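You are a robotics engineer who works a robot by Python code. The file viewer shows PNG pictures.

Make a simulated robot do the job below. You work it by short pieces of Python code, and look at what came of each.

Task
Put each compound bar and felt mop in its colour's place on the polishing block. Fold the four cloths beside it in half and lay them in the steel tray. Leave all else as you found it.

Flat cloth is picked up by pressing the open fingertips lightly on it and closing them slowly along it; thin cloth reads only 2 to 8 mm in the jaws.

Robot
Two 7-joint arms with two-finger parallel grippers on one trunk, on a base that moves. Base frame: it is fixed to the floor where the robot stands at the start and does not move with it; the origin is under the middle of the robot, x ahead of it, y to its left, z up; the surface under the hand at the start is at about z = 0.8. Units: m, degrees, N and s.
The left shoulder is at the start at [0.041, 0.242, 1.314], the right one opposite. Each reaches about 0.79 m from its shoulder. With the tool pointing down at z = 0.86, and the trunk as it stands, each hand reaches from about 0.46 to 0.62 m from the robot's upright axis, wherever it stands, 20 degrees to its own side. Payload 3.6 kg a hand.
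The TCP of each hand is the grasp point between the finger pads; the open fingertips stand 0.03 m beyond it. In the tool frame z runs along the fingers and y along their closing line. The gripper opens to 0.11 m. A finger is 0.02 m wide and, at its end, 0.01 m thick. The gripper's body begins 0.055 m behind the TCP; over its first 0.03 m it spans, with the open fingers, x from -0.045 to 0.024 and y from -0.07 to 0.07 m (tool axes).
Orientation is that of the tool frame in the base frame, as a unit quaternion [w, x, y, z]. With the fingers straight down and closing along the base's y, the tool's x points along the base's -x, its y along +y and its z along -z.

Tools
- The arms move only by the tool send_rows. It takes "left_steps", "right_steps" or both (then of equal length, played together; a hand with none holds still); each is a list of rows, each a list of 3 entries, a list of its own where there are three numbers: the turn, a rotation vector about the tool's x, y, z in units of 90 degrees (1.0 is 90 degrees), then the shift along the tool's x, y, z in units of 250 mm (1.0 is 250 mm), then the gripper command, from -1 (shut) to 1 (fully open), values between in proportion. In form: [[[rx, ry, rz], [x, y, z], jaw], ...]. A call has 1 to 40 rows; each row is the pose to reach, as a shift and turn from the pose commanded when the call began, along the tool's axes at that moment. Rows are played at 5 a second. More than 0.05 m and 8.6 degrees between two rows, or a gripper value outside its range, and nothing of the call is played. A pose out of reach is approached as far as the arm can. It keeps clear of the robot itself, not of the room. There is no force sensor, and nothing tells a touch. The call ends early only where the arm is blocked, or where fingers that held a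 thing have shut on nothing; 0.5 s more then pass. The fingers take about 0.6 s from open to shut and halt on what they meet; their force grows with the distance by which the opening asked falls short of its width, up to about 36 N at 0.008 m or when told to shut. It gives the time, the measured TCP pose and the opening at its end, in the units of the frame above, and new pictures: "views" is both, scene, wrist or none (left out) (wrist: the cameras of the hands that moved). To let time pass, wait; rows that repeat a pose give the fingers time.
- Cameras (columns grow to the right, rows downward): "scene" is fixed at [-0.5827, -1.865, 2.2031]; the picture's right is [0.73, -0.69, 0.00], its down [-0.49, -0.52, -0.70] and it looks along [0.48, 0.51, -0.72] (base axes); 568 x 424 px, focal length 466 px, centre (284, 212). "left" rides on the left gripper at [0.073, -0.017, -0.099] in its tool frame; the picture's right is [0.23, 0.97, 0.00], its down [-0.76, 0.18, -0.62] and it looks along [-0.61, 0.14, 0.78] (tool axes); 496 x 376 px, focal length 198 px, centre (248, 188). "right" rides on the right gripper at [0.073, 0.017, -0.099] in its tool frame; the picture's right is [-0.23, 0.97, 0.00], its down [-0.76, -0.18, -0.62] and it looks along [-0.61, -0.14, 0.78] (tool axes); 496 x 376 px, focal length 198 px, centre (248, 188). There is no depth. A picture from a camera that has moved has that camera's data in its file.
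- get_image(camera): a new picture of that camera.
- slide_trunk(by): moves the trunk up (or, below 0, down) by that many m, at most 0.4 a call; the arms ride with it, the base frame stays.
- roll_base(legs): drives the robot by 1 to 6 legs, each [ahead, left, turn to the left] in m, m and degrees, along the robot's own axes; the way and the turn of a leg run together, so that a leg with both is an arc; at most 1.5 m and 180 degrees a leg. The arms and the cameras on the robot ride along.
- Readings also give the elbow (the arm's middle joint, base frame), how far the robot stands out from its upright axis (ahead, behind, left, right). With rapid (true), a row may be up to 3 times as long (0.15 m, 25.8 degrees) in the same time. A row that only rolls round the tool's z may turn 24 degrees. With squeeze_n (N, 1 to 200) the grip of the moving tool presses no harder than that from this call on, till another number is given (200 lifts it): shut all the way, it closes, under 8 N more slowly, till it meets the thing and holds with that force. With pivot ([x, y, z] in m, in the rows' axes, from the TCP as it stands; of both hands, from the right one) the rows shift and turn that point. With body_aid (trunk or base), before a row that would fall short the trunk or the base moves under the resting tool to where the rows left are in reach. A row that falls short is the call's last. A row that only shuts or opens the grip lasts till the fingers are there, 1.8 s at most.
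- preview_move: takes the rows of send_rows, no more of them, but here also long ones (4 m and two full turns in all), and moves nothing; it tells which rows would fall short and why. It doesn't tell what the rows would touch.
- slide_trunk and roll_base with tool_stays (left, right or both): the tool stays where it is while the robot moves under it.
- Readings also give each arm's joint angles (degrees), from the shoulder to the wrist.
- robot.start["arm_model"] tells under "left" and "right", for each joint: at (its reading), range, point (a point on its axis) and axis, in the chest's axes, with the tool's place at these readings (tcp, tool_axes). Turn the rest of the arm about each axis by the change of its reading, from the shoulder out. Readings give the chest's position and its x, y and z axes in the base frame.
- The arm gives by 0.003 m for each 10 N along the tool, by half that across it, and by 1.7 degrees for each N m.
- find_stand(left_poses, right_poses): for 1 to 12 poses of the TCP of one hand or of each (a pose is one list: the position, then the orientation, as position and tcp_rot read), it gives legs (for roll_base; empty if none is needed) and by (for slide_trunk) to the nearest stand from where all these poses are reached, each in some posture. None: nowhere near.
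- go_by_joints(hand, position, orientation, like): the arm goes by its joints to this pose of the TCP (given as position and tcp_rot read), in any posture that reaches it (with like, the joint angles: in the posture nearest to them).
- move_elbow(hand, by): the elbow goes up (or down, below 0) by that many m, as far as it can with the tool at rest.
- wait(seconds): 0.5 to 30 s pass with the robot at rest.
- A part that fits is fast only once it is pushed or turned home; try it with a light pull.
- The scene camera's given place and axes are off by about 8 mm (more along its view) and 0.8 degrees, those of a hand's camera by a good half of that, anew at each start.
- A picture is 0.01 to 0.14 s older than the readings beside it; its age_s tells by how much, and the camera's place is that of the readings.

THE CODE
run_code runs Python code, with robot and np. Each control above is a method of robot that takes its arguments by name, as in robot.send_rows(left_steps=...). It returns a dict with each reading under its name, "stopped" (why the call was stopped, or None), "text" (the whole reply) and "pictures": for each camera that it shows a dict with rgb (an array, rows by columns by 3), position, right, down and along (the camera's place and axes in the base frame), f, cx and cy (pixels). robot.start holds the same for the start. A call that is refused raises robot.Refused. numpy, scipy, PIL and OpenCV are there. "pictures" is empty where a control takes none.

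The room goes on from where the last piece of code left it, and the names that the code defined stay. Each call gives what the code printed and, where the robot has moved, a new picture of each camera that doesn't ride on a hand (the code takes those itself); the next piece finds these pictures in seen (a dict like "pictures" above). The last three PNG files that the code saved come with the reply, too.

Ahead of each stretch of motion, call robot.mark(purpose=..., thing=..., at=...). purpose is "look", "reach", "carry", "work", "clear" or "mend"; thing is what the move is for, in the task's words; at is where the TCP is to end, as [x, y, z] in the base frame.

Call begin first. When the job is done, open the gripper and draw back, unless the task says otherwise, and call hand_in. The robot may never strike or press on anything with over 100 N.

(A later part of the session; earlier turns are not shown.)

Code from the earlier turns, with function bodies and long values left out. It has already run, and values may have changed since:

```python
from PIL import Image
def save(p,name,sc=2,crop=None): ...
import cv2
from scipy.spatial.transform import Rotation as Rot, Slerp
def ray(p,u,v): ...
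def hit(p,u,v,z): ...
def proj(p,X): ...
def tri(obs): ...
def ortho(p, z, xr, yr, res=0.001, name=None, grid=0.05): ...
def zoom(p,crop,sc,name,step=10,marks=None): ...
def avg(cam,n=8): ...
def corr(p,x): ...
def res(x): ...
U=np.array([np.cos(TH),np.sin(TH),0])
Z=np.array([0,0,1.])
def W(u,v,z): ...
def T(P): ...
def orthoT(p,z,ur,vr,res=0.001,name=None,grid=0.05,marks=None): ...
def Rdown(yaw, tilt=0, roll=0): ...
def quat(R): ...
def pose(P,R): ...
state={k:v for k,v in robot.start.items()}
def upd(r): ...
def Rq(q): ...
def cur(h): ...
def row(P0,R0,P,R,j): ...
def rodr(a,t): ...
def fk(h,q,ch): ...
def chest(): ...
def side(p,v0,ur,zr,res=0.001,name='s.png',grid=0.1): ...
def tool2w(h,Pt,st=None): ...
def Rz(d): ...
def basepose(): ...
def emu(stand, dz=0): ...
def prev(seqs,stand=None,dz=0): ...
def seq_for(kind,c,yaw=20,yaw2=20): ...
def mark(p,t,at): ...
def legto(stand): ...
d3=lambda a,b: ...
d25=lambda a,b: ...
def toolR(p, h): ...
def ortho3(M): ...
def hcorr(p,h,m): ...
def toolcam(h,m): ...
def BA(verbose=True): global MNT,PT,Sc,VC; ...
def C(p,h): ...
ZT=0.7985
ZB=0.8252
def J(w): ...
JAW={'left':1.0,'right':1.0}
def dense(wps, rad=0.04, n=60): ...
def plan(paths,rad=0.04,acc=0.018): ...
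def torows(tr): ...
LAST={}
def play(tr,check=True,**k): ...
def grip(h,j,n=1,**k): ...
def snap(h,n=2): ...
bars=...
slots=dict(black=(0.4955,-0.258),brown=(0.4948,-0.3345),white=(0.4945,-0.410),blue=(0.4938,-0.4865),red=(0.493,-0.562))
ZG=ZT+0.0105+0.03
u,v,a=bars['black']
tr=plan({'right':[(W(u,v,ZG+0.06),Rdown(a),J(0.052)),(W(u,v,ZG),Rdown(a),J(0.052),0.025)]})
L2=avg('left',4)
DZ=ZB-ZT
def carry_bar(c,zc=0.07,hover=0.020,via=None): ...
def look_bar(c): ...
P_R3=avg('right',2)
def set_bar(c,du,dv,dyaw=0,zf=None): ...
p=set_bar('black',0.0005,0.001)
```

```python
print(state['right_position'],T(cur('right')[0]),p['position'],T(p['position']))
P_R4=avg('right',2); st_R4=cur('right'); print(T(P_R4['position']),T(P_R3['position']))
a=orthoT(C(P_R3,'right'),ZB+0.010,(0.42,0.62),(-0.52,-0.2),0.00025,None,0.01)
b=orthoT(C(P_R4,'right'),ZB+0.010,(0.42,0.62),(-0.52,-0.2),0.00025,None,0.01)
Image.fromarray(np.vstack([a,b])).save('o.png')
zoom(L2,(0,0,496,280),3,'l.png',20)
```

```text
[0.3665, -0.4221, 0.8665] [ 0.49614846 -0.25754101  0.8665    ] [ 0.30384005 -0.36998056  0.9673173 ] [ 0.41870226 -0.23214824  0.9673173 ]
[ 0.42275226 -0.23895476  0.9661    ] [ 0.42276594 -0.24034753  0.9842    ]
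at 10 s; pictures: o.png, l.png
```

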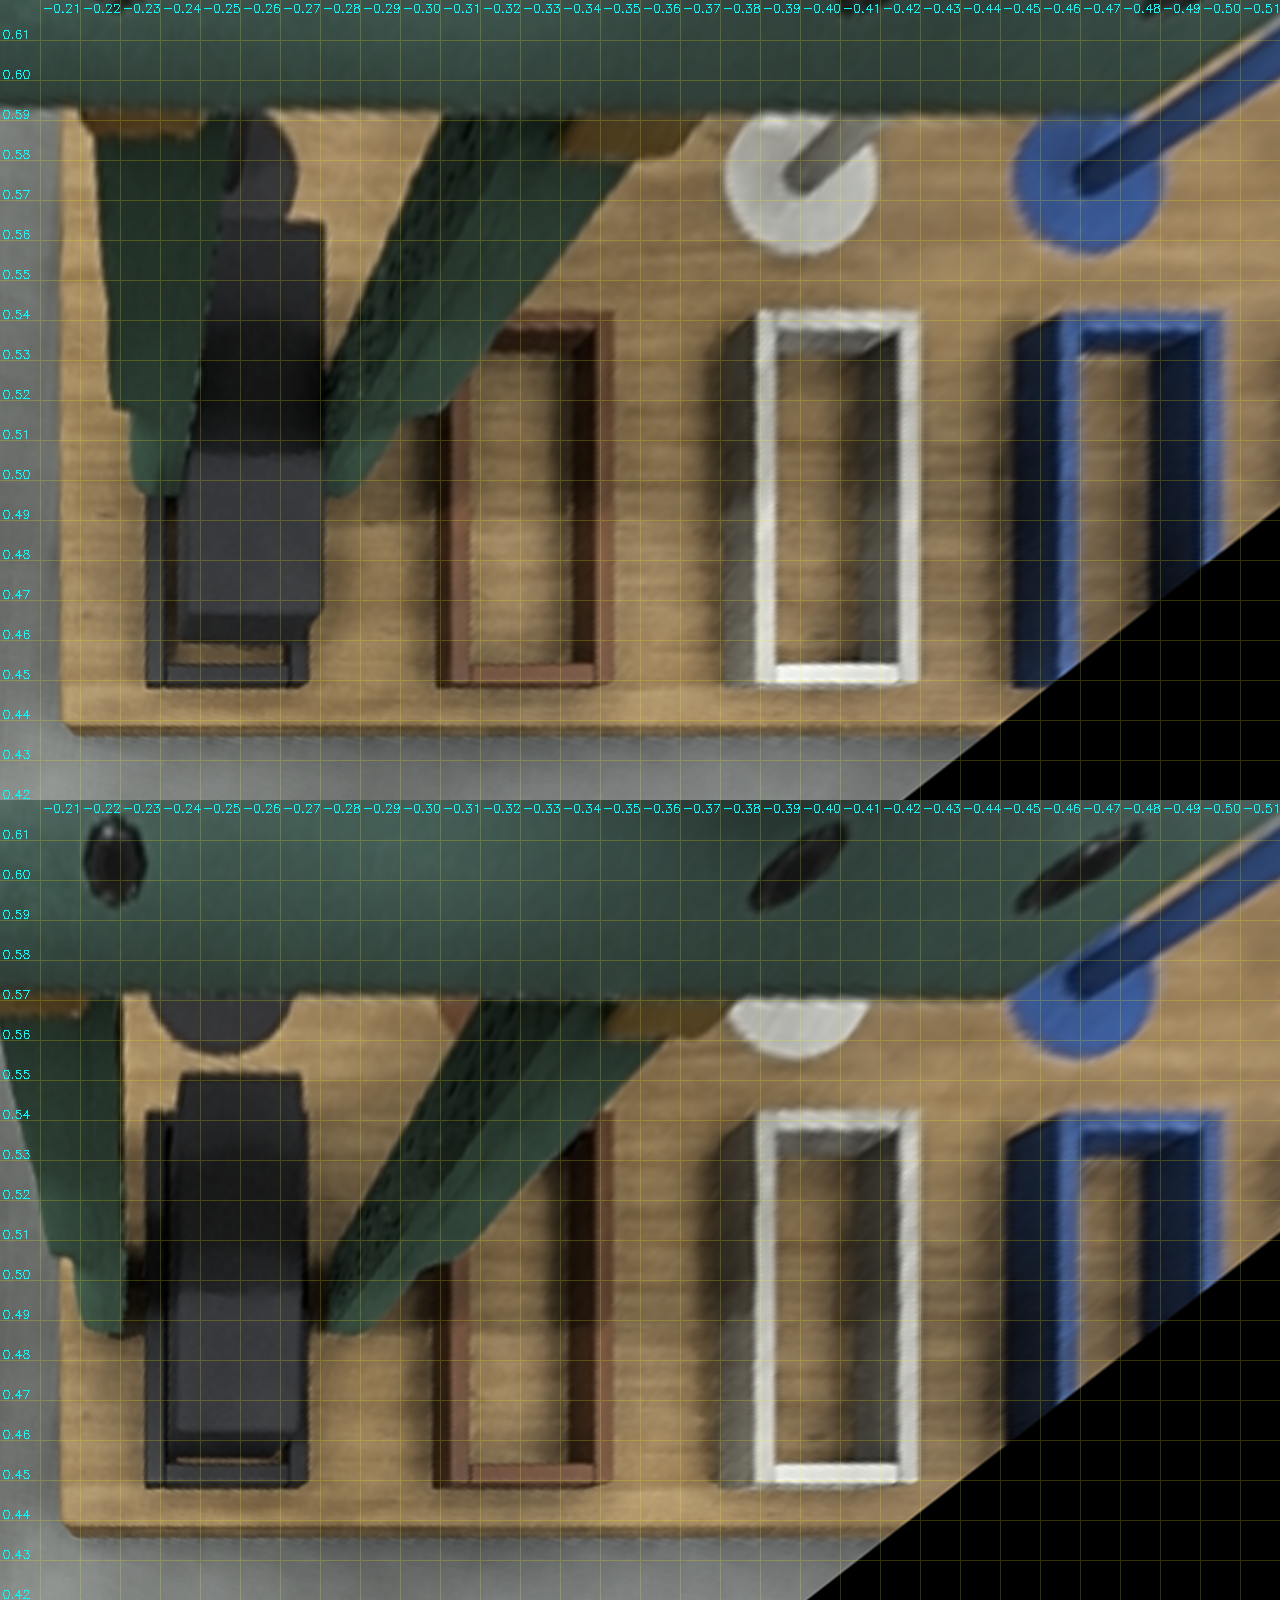

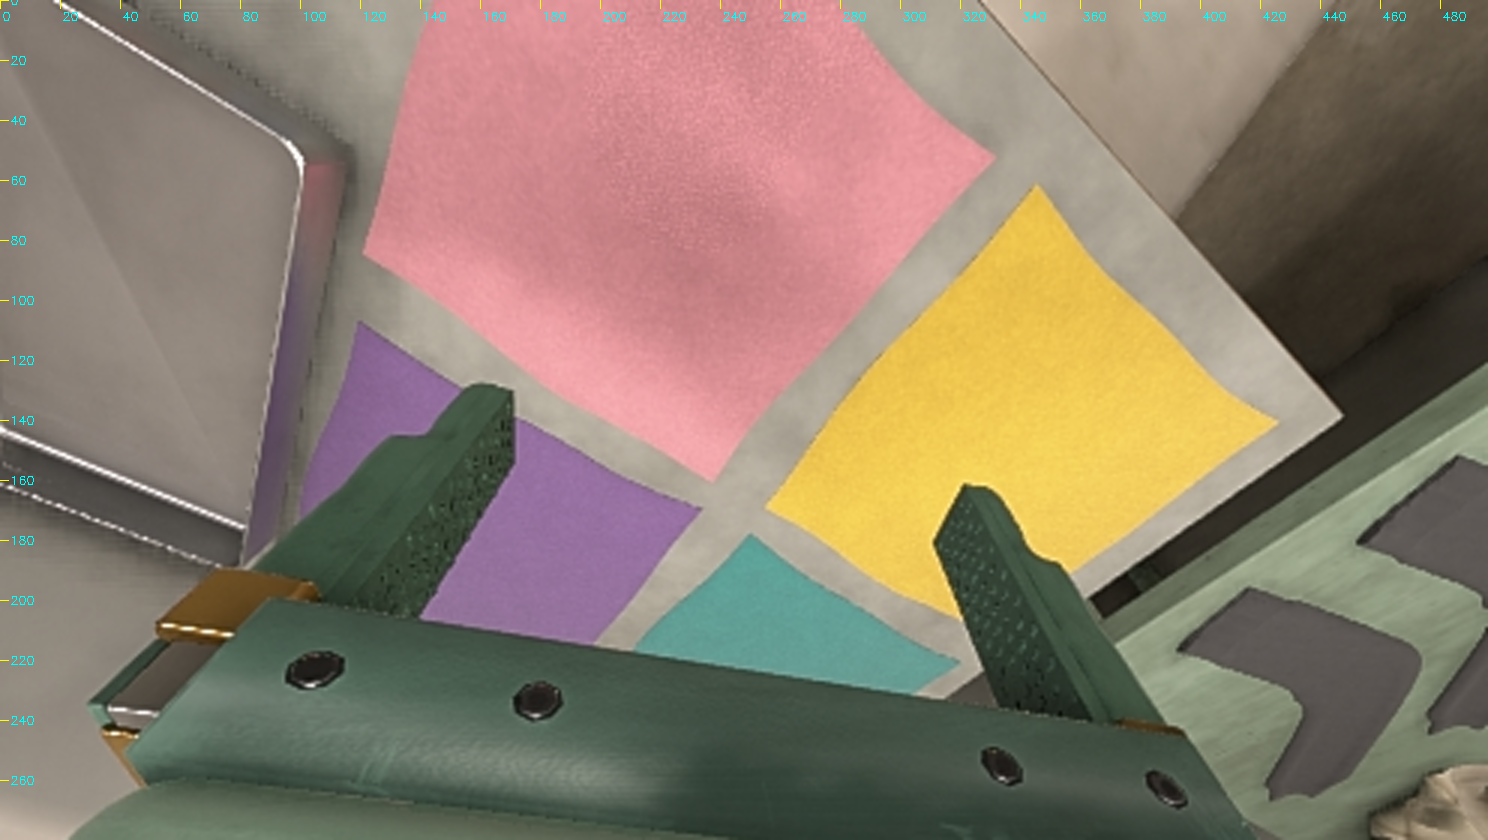

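```python
DZ=0.030; ZT=0.796; ZB=0.8258
slots=dict(black=(0.497,-0.257),brown=(0.4958,-0.3335),white=(0.4958,-0.4095),blue=(0.4955,-0.4855),red=(0.495,-0.5615))
def reach_bar(c,up=0.04,w=0.05,zh=0.06):
    u,v,a=bars[c]; P,R=cur('right')
    mark('reach',c+' compound bar',W(u,v,ZG))
    play(plan({'right':[(P+up*Z,R,JAW['right']),(W(u,v,ZG+zh),Rdown(a),J(w)),(W(u,v,ZG),Rdown(a),J(w),0.025)]},rad=0.03))
    p=snap('right'); orthoT(p,0.8194,(u-0.06,u+0.06),(v-0.06,v+0.06),0.0002,'g.png',0.01,marks=[T(cur('right')[0])]); return p
def look_bar(c):
    p=snap('right'); su,sv=slots[c]; P,R=cur('right')
    a=orthoT(p,ZB+0.009,(su-0.06,su+0.06),(sv-0.04,sv+0.04),0.000125,None,0.01,marks=[(su+i*0.0425,sv+k*0.0157) for i in(-1,1) for k in(-1,1)])
    zt=P[2]-(ZG-0.8196); t=T(P)
    b=orthoT(p,zt,(su-0.06,su+0.06),(sv-0.04,sv+0.04),0.000125,None,0.01,marks=[(su+i*0.04,sv+k*0.0138) for i in(-1,1) for k in(-1,1)])
    Image.fromarray(np.hstack([a,b])).save('o.png'); zoom(p,(0,0,496,280),3,'r.png',20); return p
p=reach_bar('brown')
r=grip('right',-1)
assert 0.024<r['right_gripper_width']<0.031
p=carry_bar('brown',zc=0.075,hover=0.02)
```

```text
right rows 11 t 12.9 at [ 0.3386 -0.2294  0.8392] err mm [ 0.  -0.6  0.2] deg [-0.3 -0.1  0.3] w 0.0505 elbow [ 0.25 -0.5   1.05] q [16.0, 33.9, -52.0, 110.4, 66.1, -110.3, 67.9]
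right grip w 0.0276 t 14.5 None
right rows 11 t 17.2 at [ 0.4958 -0.3332  0.8885] err mm [-0.   0.3 -0.5] deg [-0.2  0.   0.2] w 0.0276 elbow [ 0.29 -0.54  1.1 ] q [23.5, 43.8, -34.1, 96.3, 82.1, -109.3, 85.5]
at 17 s; pictures: scene, g.png, o.png, r.png
```

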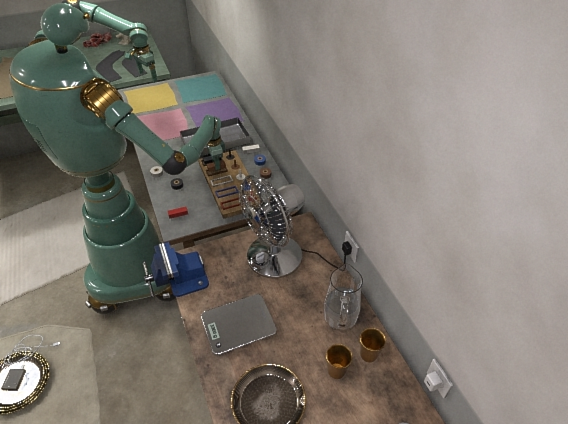

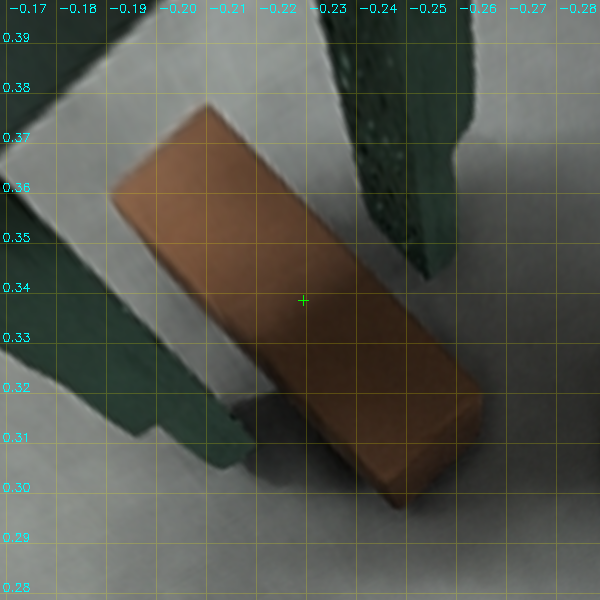

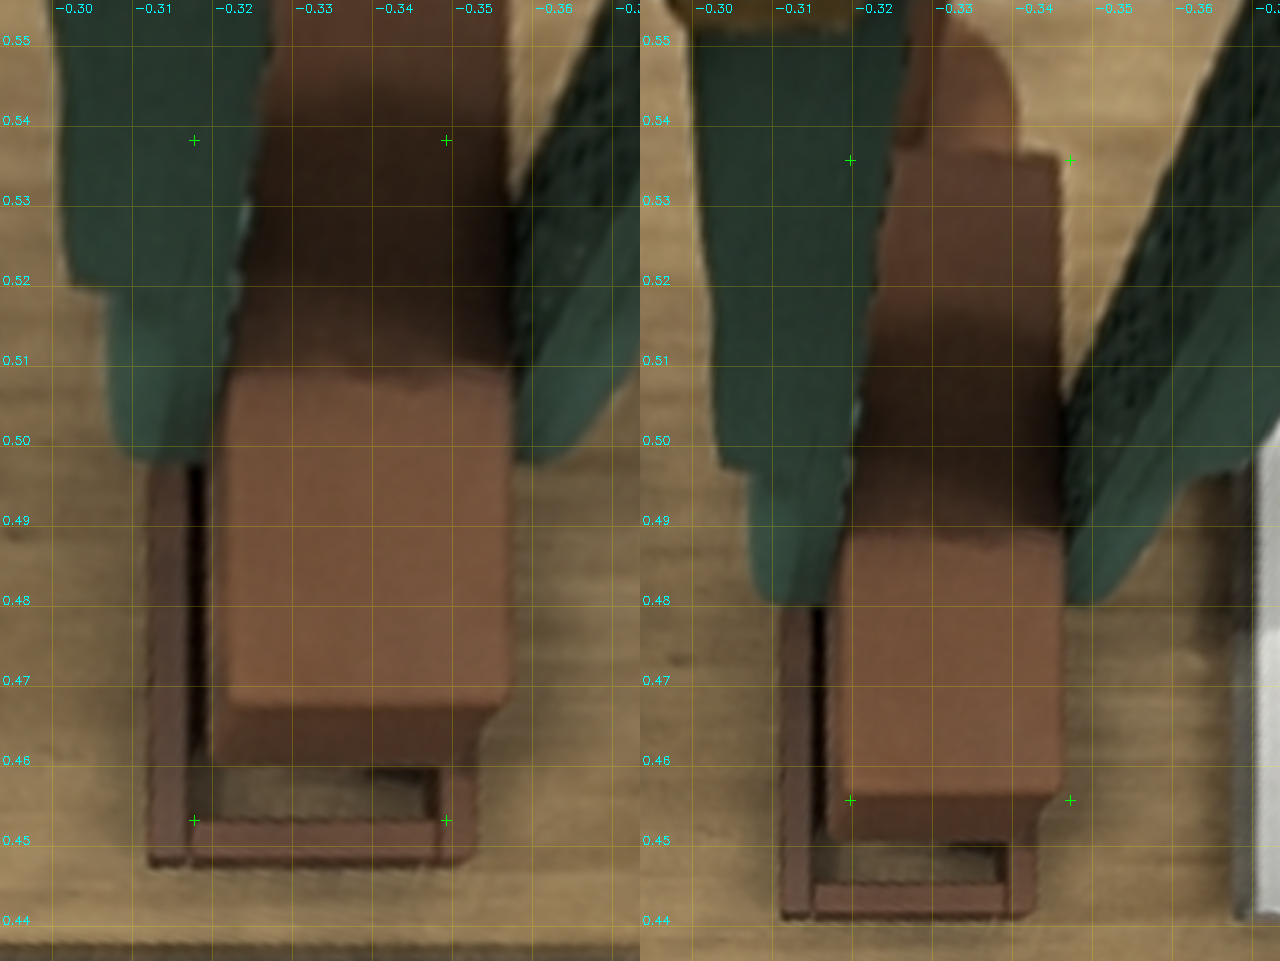

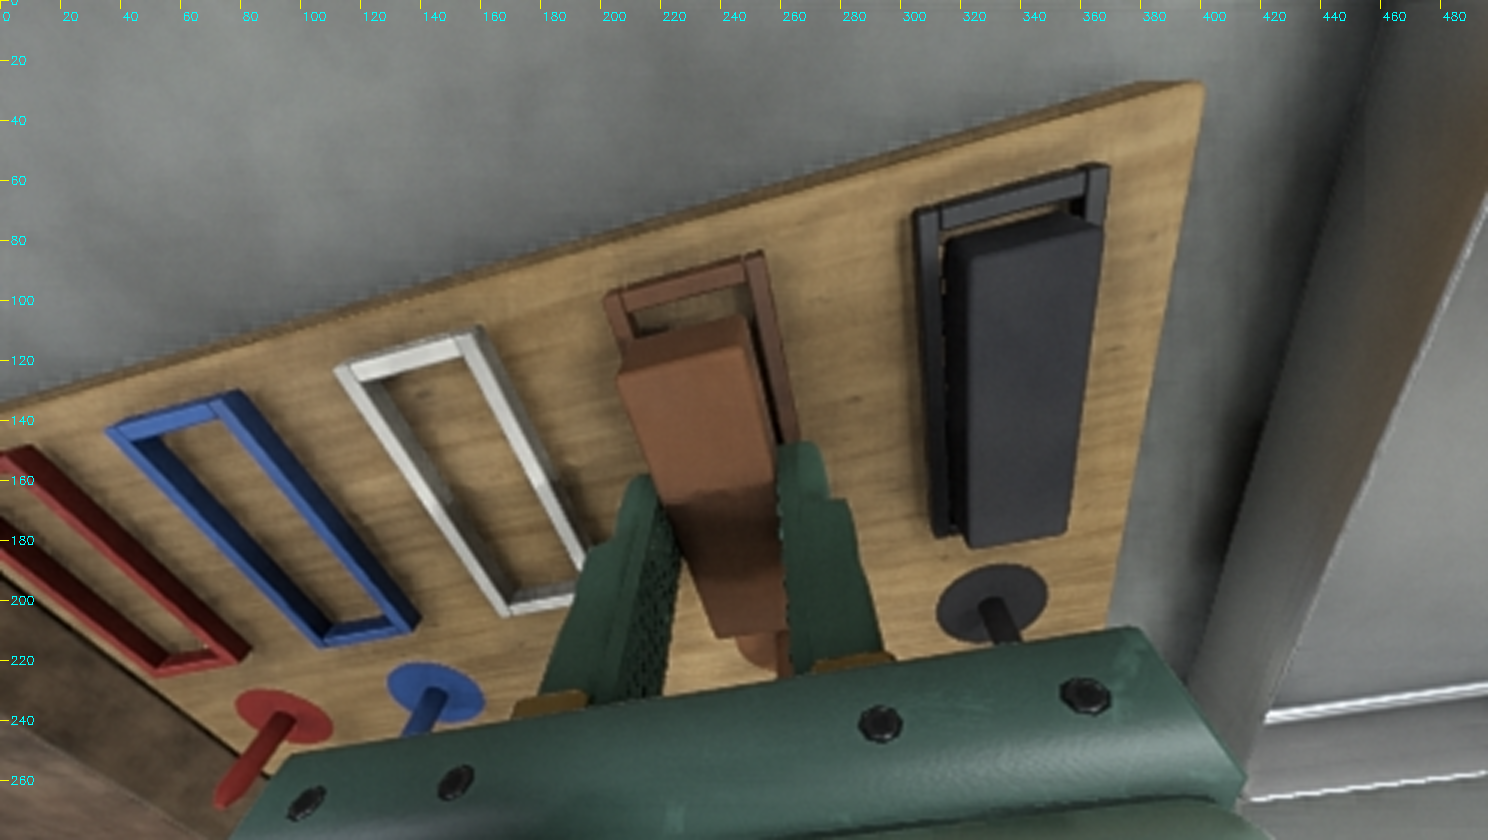

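```python
PEGV=[(avg('right',2),cur('right'))]
p=set_bar('brown',-0.001,-0.0003,zf=ZG+DZ+0.001); zoom(p,(100,40,400,260),3,'g.png',20)
import shutil; shutil.copy('g.png','prev.png')
p=reach_bar('blue',up=0.045,zh=0.065)
r=grip('right',-1)
assert 0.024<r['right_gripper_width']<0.031
p=carry_bar('blue',zc=0.075,hover=0.02)
```

```text
right rows 3 t 18.3 at [ 0.4944 -0.3336  0.8697] err mm [-0.3 -0.1 -0.3] deg [ 0.1 -0.  -0.5] w 0.0273 elbow [ 0.29 -0.53  1.09] q [21.8, 41.8, -33.1, 93.6, 78.6, -106.9, 82.9]
right grip w 0.0505 t 18.8 None
right rows 14 t 22.2 at [ 0.2935 -0.0263  0.841 ] err mm [-1.3 -1.   2. ] deg [ 0.3 -0.1  0.2] w 0.0505 elbow [ 0.26 -0.31  1.04] q [30.3, 1.5, -65.1, 82.8, 62.5, -113.8, 139.6]
right grip w 0.0276 t 23.5 None
right rows 16 t 27.3 at [ 0.4962 -0.4852  0.8891] err mm [0.7 0.3 0.1] deg [-0.1  0.2  0.2] w 0.0273 elbow [ 0.25 -0.62  1.14] q [4.7, 57.8, -15.2, 93.9, 85.9, -97.1, 62.8]
at 27 s; pictures: scene, g.png, o.png, r.png
```

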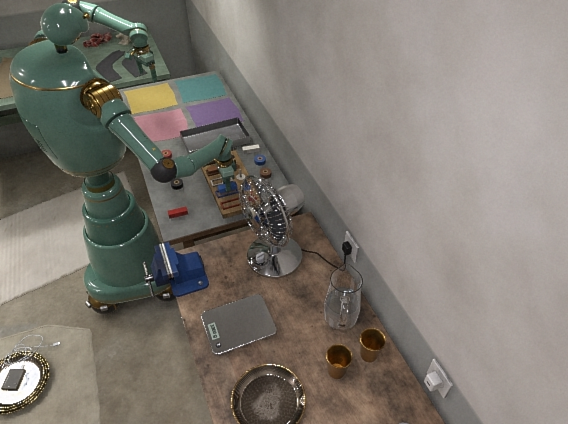

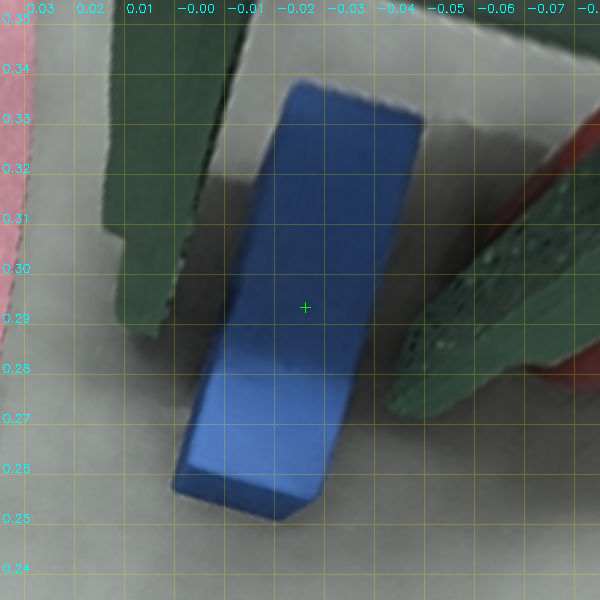

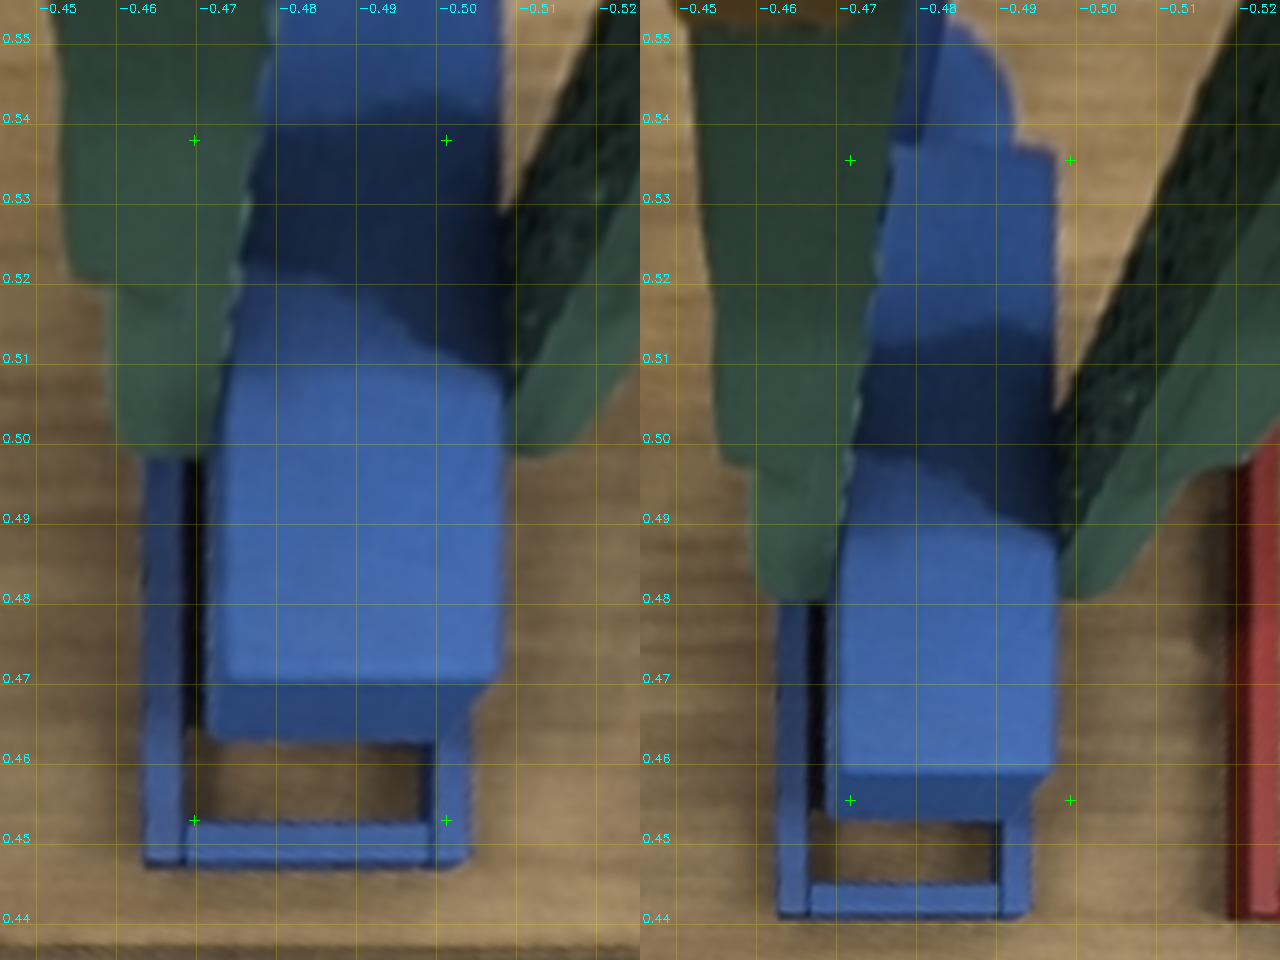

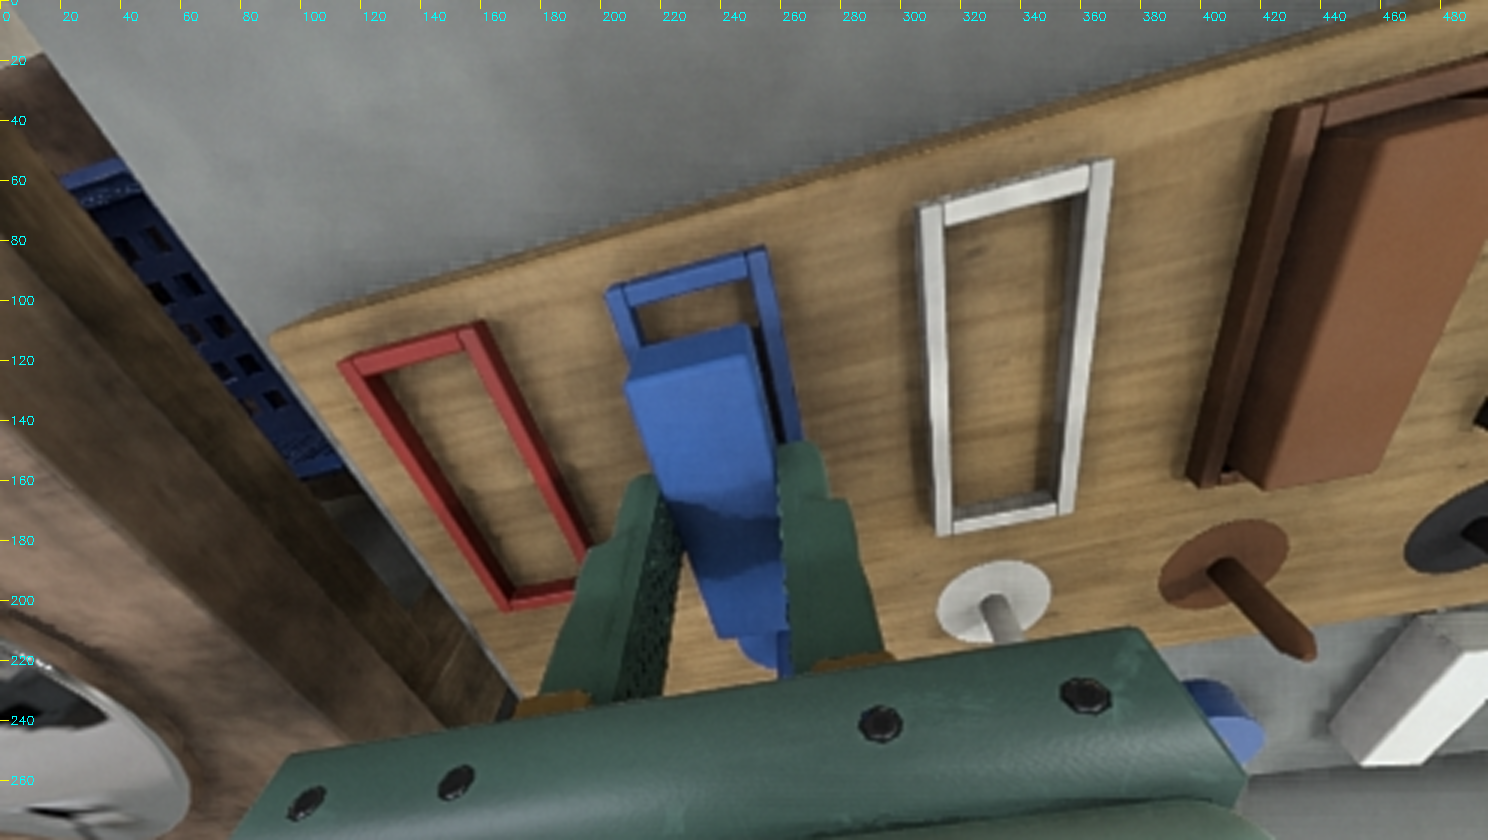

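```python
PEGV.append((avg('right',2),cur('right')))
p=set_bar('blue',-0.004,0.0005,zf=ZG+DZ+0.003)
slots['red']=(0.495,-0.560)
p=reach_bar('red',up=0.045,zh=0.06)
r=grip('right',-1)
assert 0.024<r['right_gripper_width']<0.031
p=carry_bar('red',zc=0.07,hover=0.02)
```

```text
right rows 3 t 28.5 at [ 0.4919 -0.4847  0.8753] err mm [-0.3  0.1  3.3] deg [ 0.2 -0.4 -0. ] w 0.0276 elbow [ 0.24 -0.61  1.14] q [3.8, 56.5, -15.5, 92.7, 83.6, -94.7, 61.1]
right grip w 0.0505 t 29.2 None
right rows 10 t 31.5 at [ 0.2696 -0.5038  0.8392] err mm [0.2 0.6 0.2] deg [-0.   0.4 -0. ] w 0.0505 elbow [ 0.05 -0.65  1.15] q [-48.9, 42.9, 10.3, 122.4, 59.9, -82.6, 64.2]
right grip w 0.0276 t 32.8 None
right rows 10 t 35.3 at [ 0.4949 -0.5596  0.8888] err mm [-0.1  0.4 -0.2] deg [-0.1 -0.1  0.1] w 0.0273 elbow [ 0.23 -0.64  1.16] q [-5.6, 60.3, -3.1, 88.3, 87.7, -92.6, 49.5]
at 35 s; pictures: scene, g.png, o.png, r.png
```

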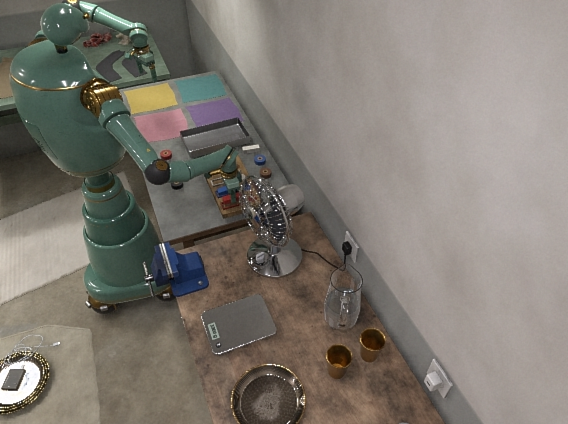

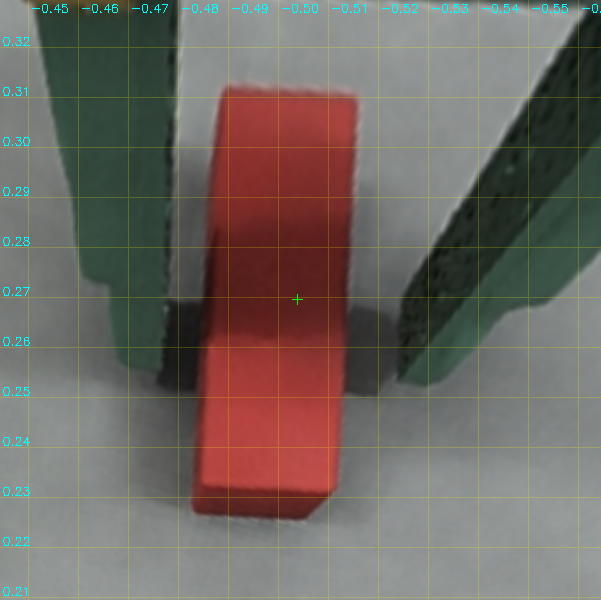

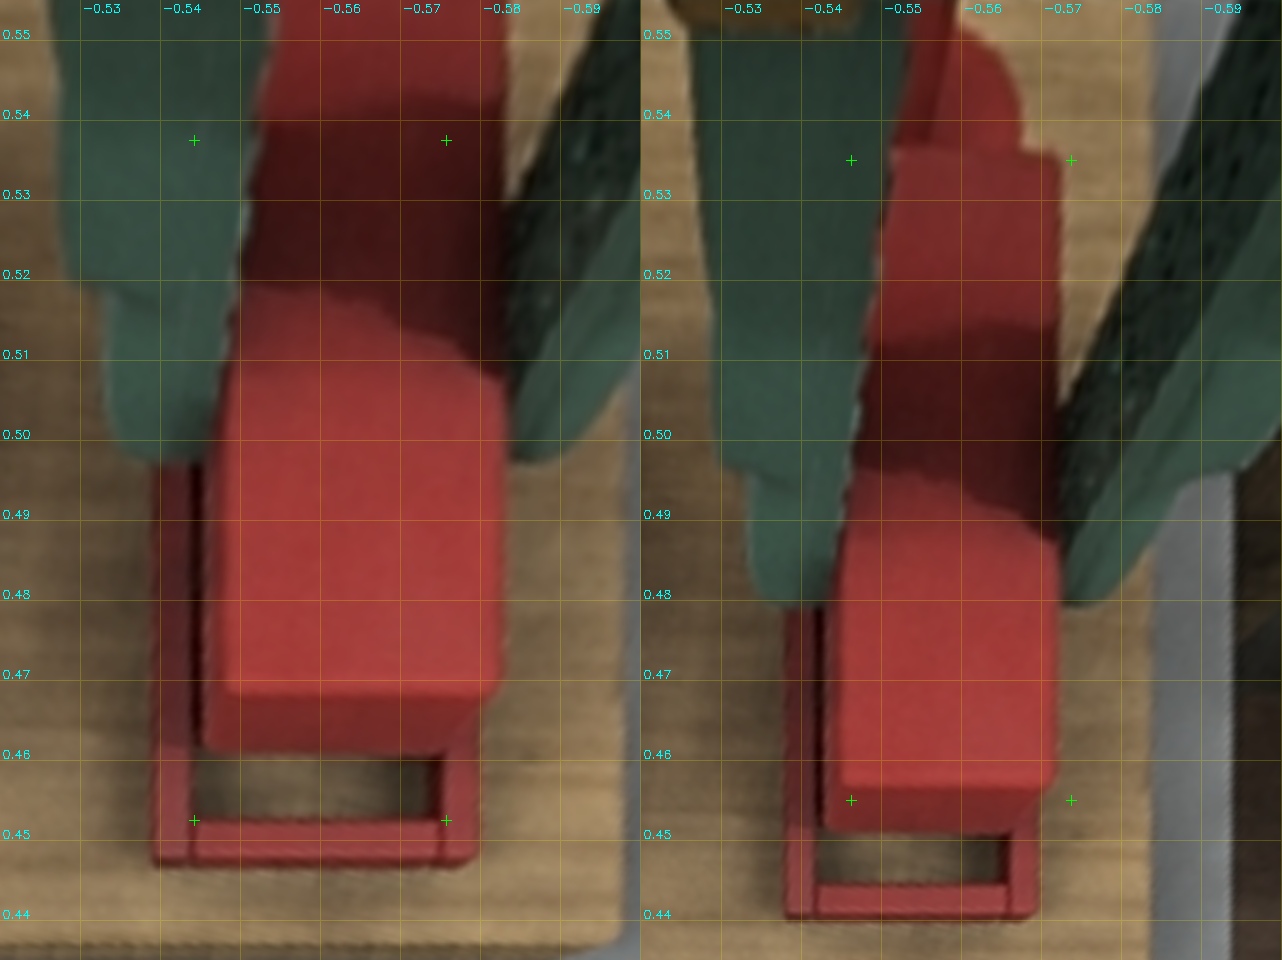

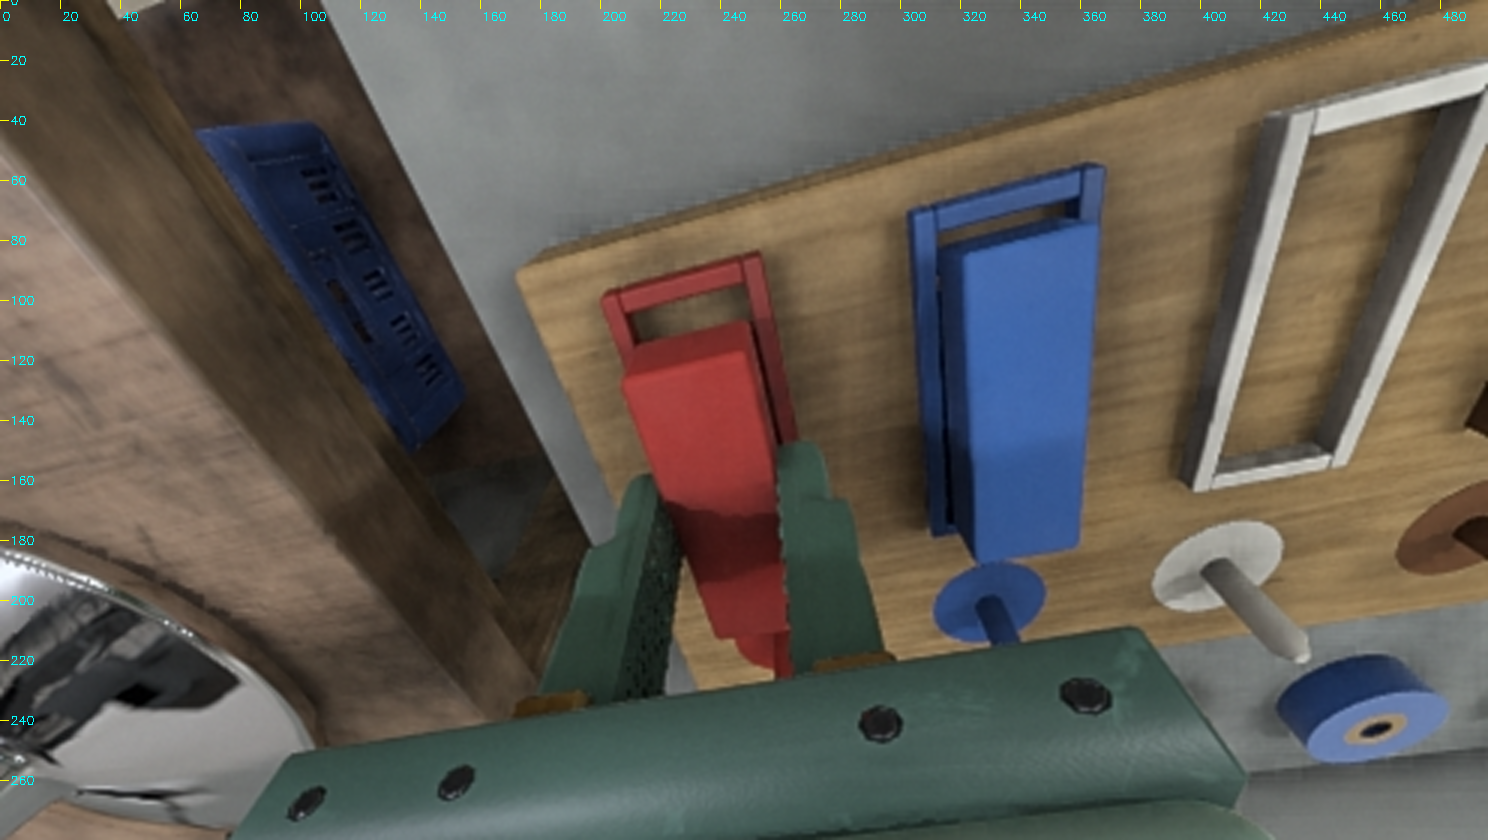

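```python
PEGV.append((avg('right',4),cur('right')))
pb=C(PEGV[-1][0],'right'); pk=C(PEGV[0][0],'right')
a=cv2.resize(pb['rgb'][45:200,290:380],None,fx=7,fy=7,interpolation=cv2.INTER_CUBIC); b=cv2.resize(pk['rgb'][45:200,290:380],None,fx=7,fy=7,interpolation=cv2.INTER_CUBIC)
g=lambda im:np.clip(255*(im/255.)**0.6,0,255).astype(np.uint8)
Image.fromarray(g(np.hstack([a,b]))).save('r.png')
a=orthoT(pb,0.8495,(0.435,0.56),(-0.525,-0.45),0.000125,None,0.01); b=orthoT(pk,0.8495,(0.435,0.56),(-0.298,-0.223),0.000125,None,0.01)
Image.fromarray(g(np.hstack([a[:,:599],b[:,:599]]))).save('o.png')
print(T(pb['position']),T(pk['position']))
```

```text
[ 0.41671454 -0.53419184  0.98928122] [ 0.41783207 -0.30778409  0.98928273]
at 35 s; pictures: r.png, o.png
```

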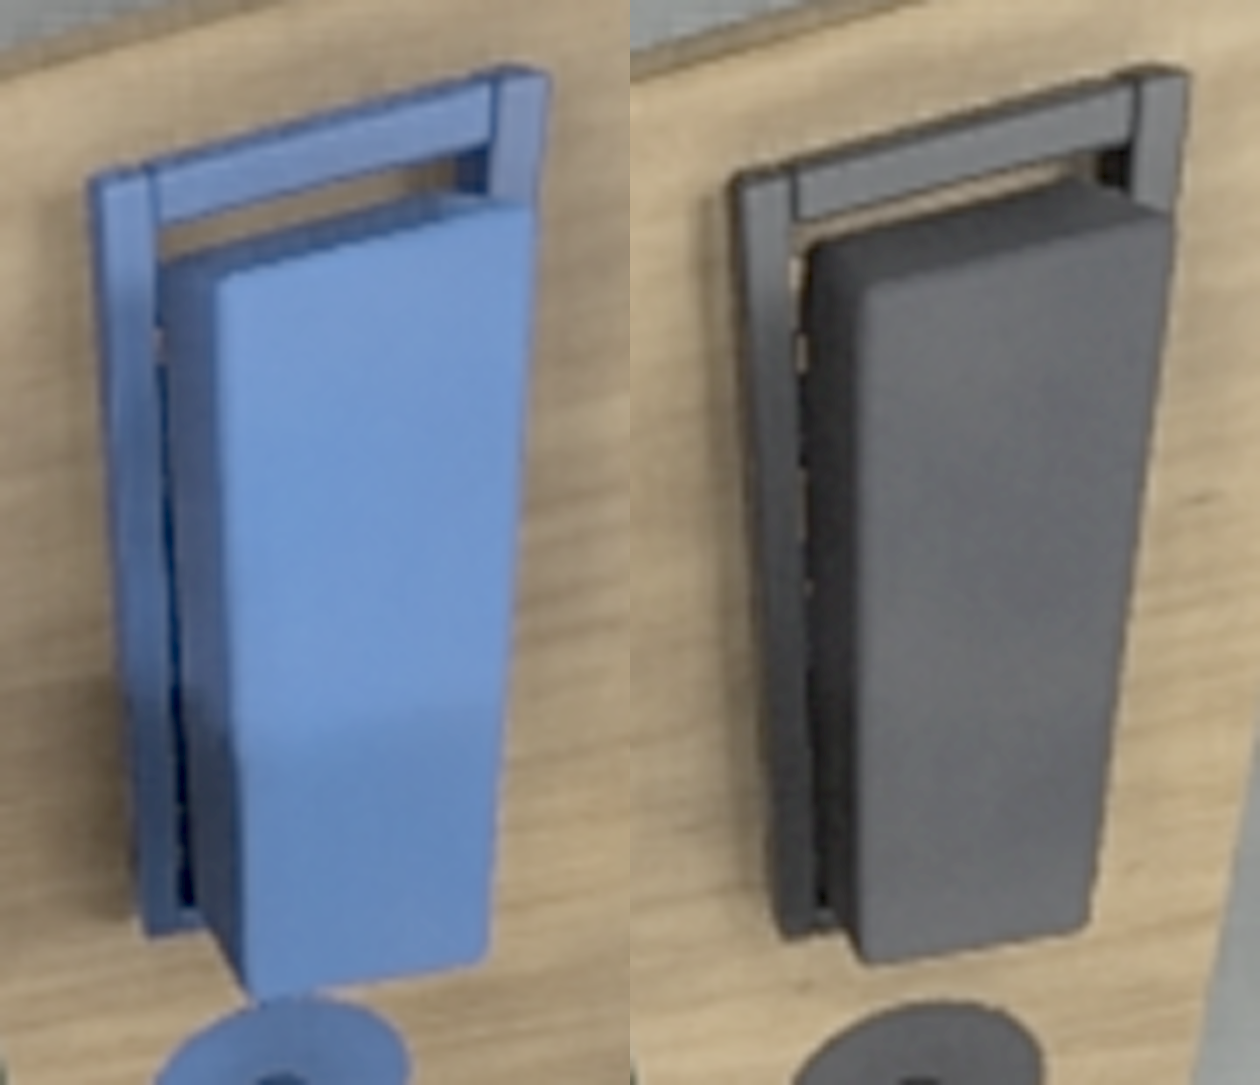

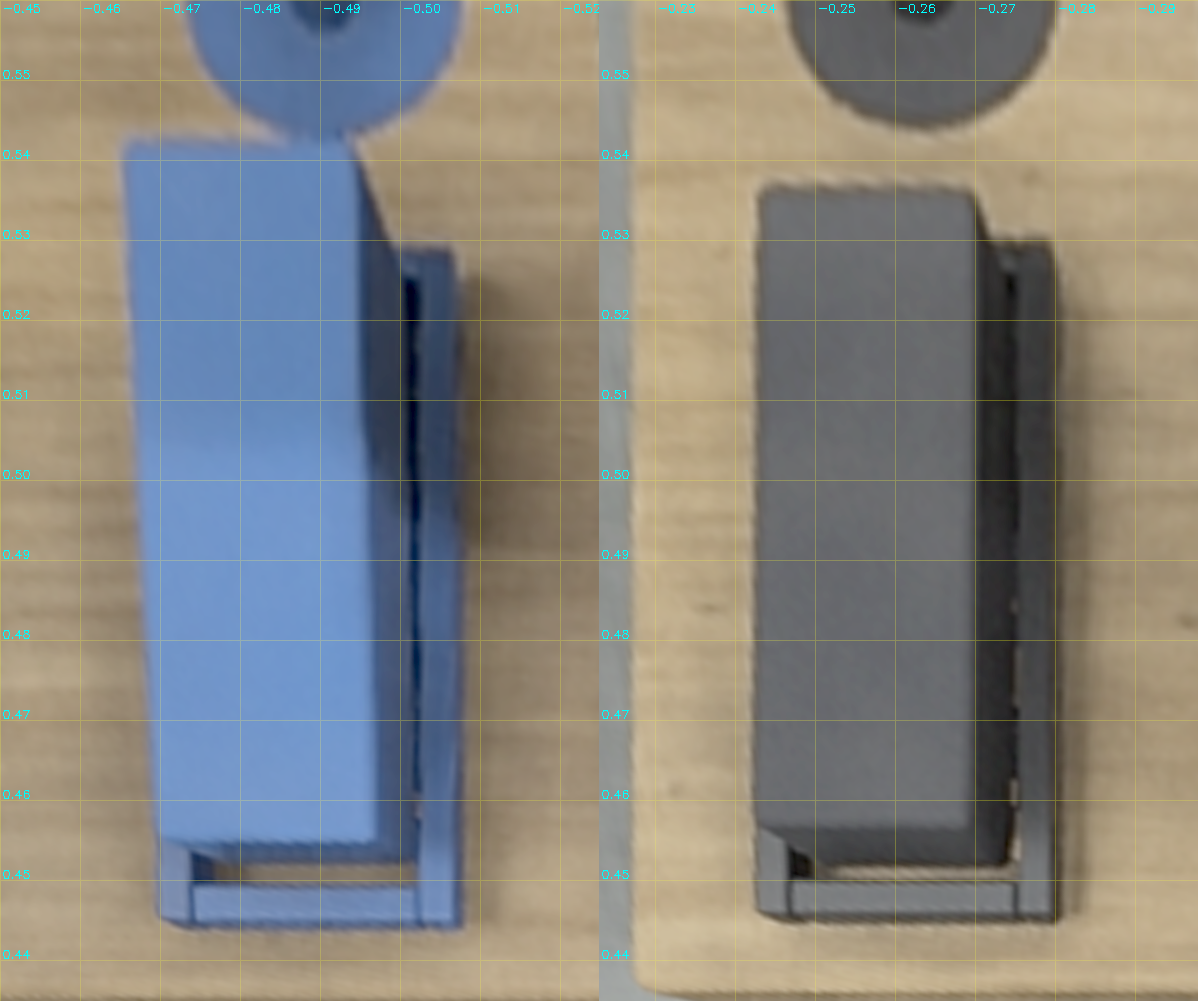

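```python
def set_bar(c,du,dv,dyaw=0,zf=None):
    P,R=cur('right'); t=T(P); zf=ZG+DZ+0.001 if zf is None else zf
    Rt=Rz(dyaw)@R; u,v=t[0]+du,t[1]+dv
    zs=[t[2]-0.002,t[2]-0.005,t[2]-0.010,(t[2]-0.010+zf)/2,zf]
    r=play({'right':[(W(u,v,z),Rt,-1) for z in zs]})
    return r
def release_bar(c):
    P,R=cur('right'); mark('clear',c+' compound bar',P+0.045*Z)
    grip('right',J(0.05))
    p=snap('right'); su,sv=slots[c]
    a=orthoT(p,0.8495,(su-0.06,su+0.06),(sv-0.04,sv+0.04),0.000125,None,0.01); Image.fromarray(g(a)).save('o.png'); return p
r=set_bar('red',-0.003,-0.0012)
if cur('right')[0][2]<ZG+DZ+0.003: p=release_bar('red')
pn=C(PEGV[1][0],'right'); Image.fromarray(g(orthoT(pn,0.8495,(0.435,0.56),(-0.38,-0.28),0.000125,None,0.01))).save('o2.png')
```

```text
right rows 5 t 36.7 at [ 0.4924 -0.5605  0.8706] err mm [0.5 0.3 0.6] deg [-0.1  0.  -0. ] w 0.0273 elbow [ 0.22 -0.63  1.15] q [-4.9, 58.2, -4.2, 85.9, 85.1, -90.5, 47.3]
right grip w 0.0505 t 37.2 None
at 37 s; pictures: scene, o.png, o2.png
```

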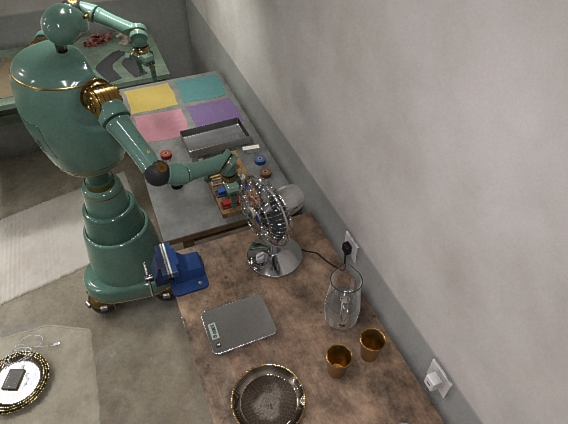

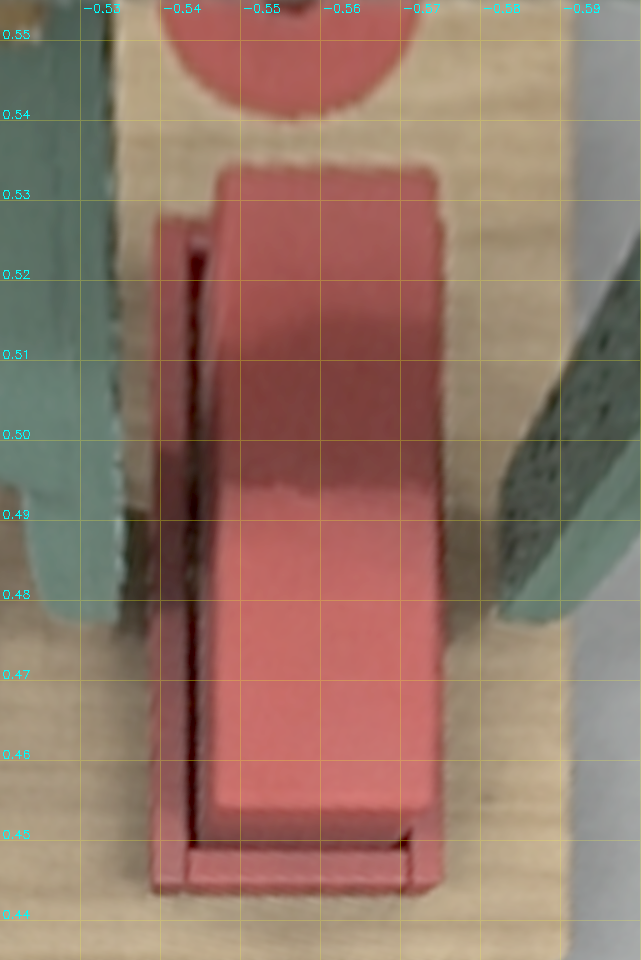

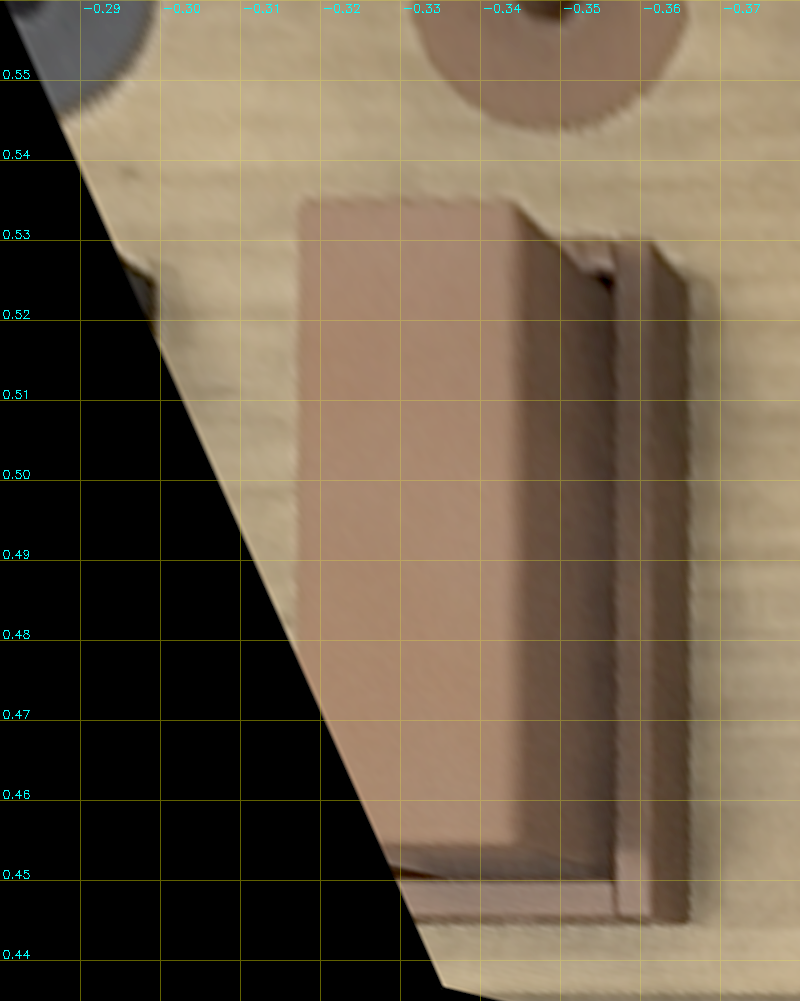

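```python
P,R=cur('right'); tgt=W(0.495,-0.4838,0.8735)
mark('mend','blue compound bar',tgt)
play(plan({'right':[(P+0.035*Z,R,J(0.05)),(tgt+0.031*Z,Rdown(-0.4),J(0.05)),(tgt,Rdown(-0.4),J(0.05),0.02)]},rad=0.015))
grip('right',-1)
P,R=cur('right')
play({'right':[(P-0.0015*U+0.0005*Z,R,-1),(P-0.003*U+0.0005*Z,R,-1)]})
p=release_bar('blue')
```

```text
right rows 6 t 38.8 at [ 0.495  -0.4842  0.874 ] err mm [-0.  -0.4  0.5] deg [0.2 0.1 0.1] w 0.0505 elbow [ 0.24 -0.61  1.13] q [3.7, 54.1, -12.9, 91.8, 83.1, -97.3, 60.5]
right grip w 0.0273 t 40.2 None
right rows 2 t 40.8 at [ 0.4925 -0.4838  0.8745] err mm [ 0.5  0.1 -0.3] deg [0. 0. 0.] w 0.0273 elbow [ 0.24 -0.61  1.12] q [2.8, 53.8, -11.7, 92.7, 83.1, -98.2, 61.0]
right grip w 0.0505 t 41.4 None
at 41 s; pictures: scene, o.png
```

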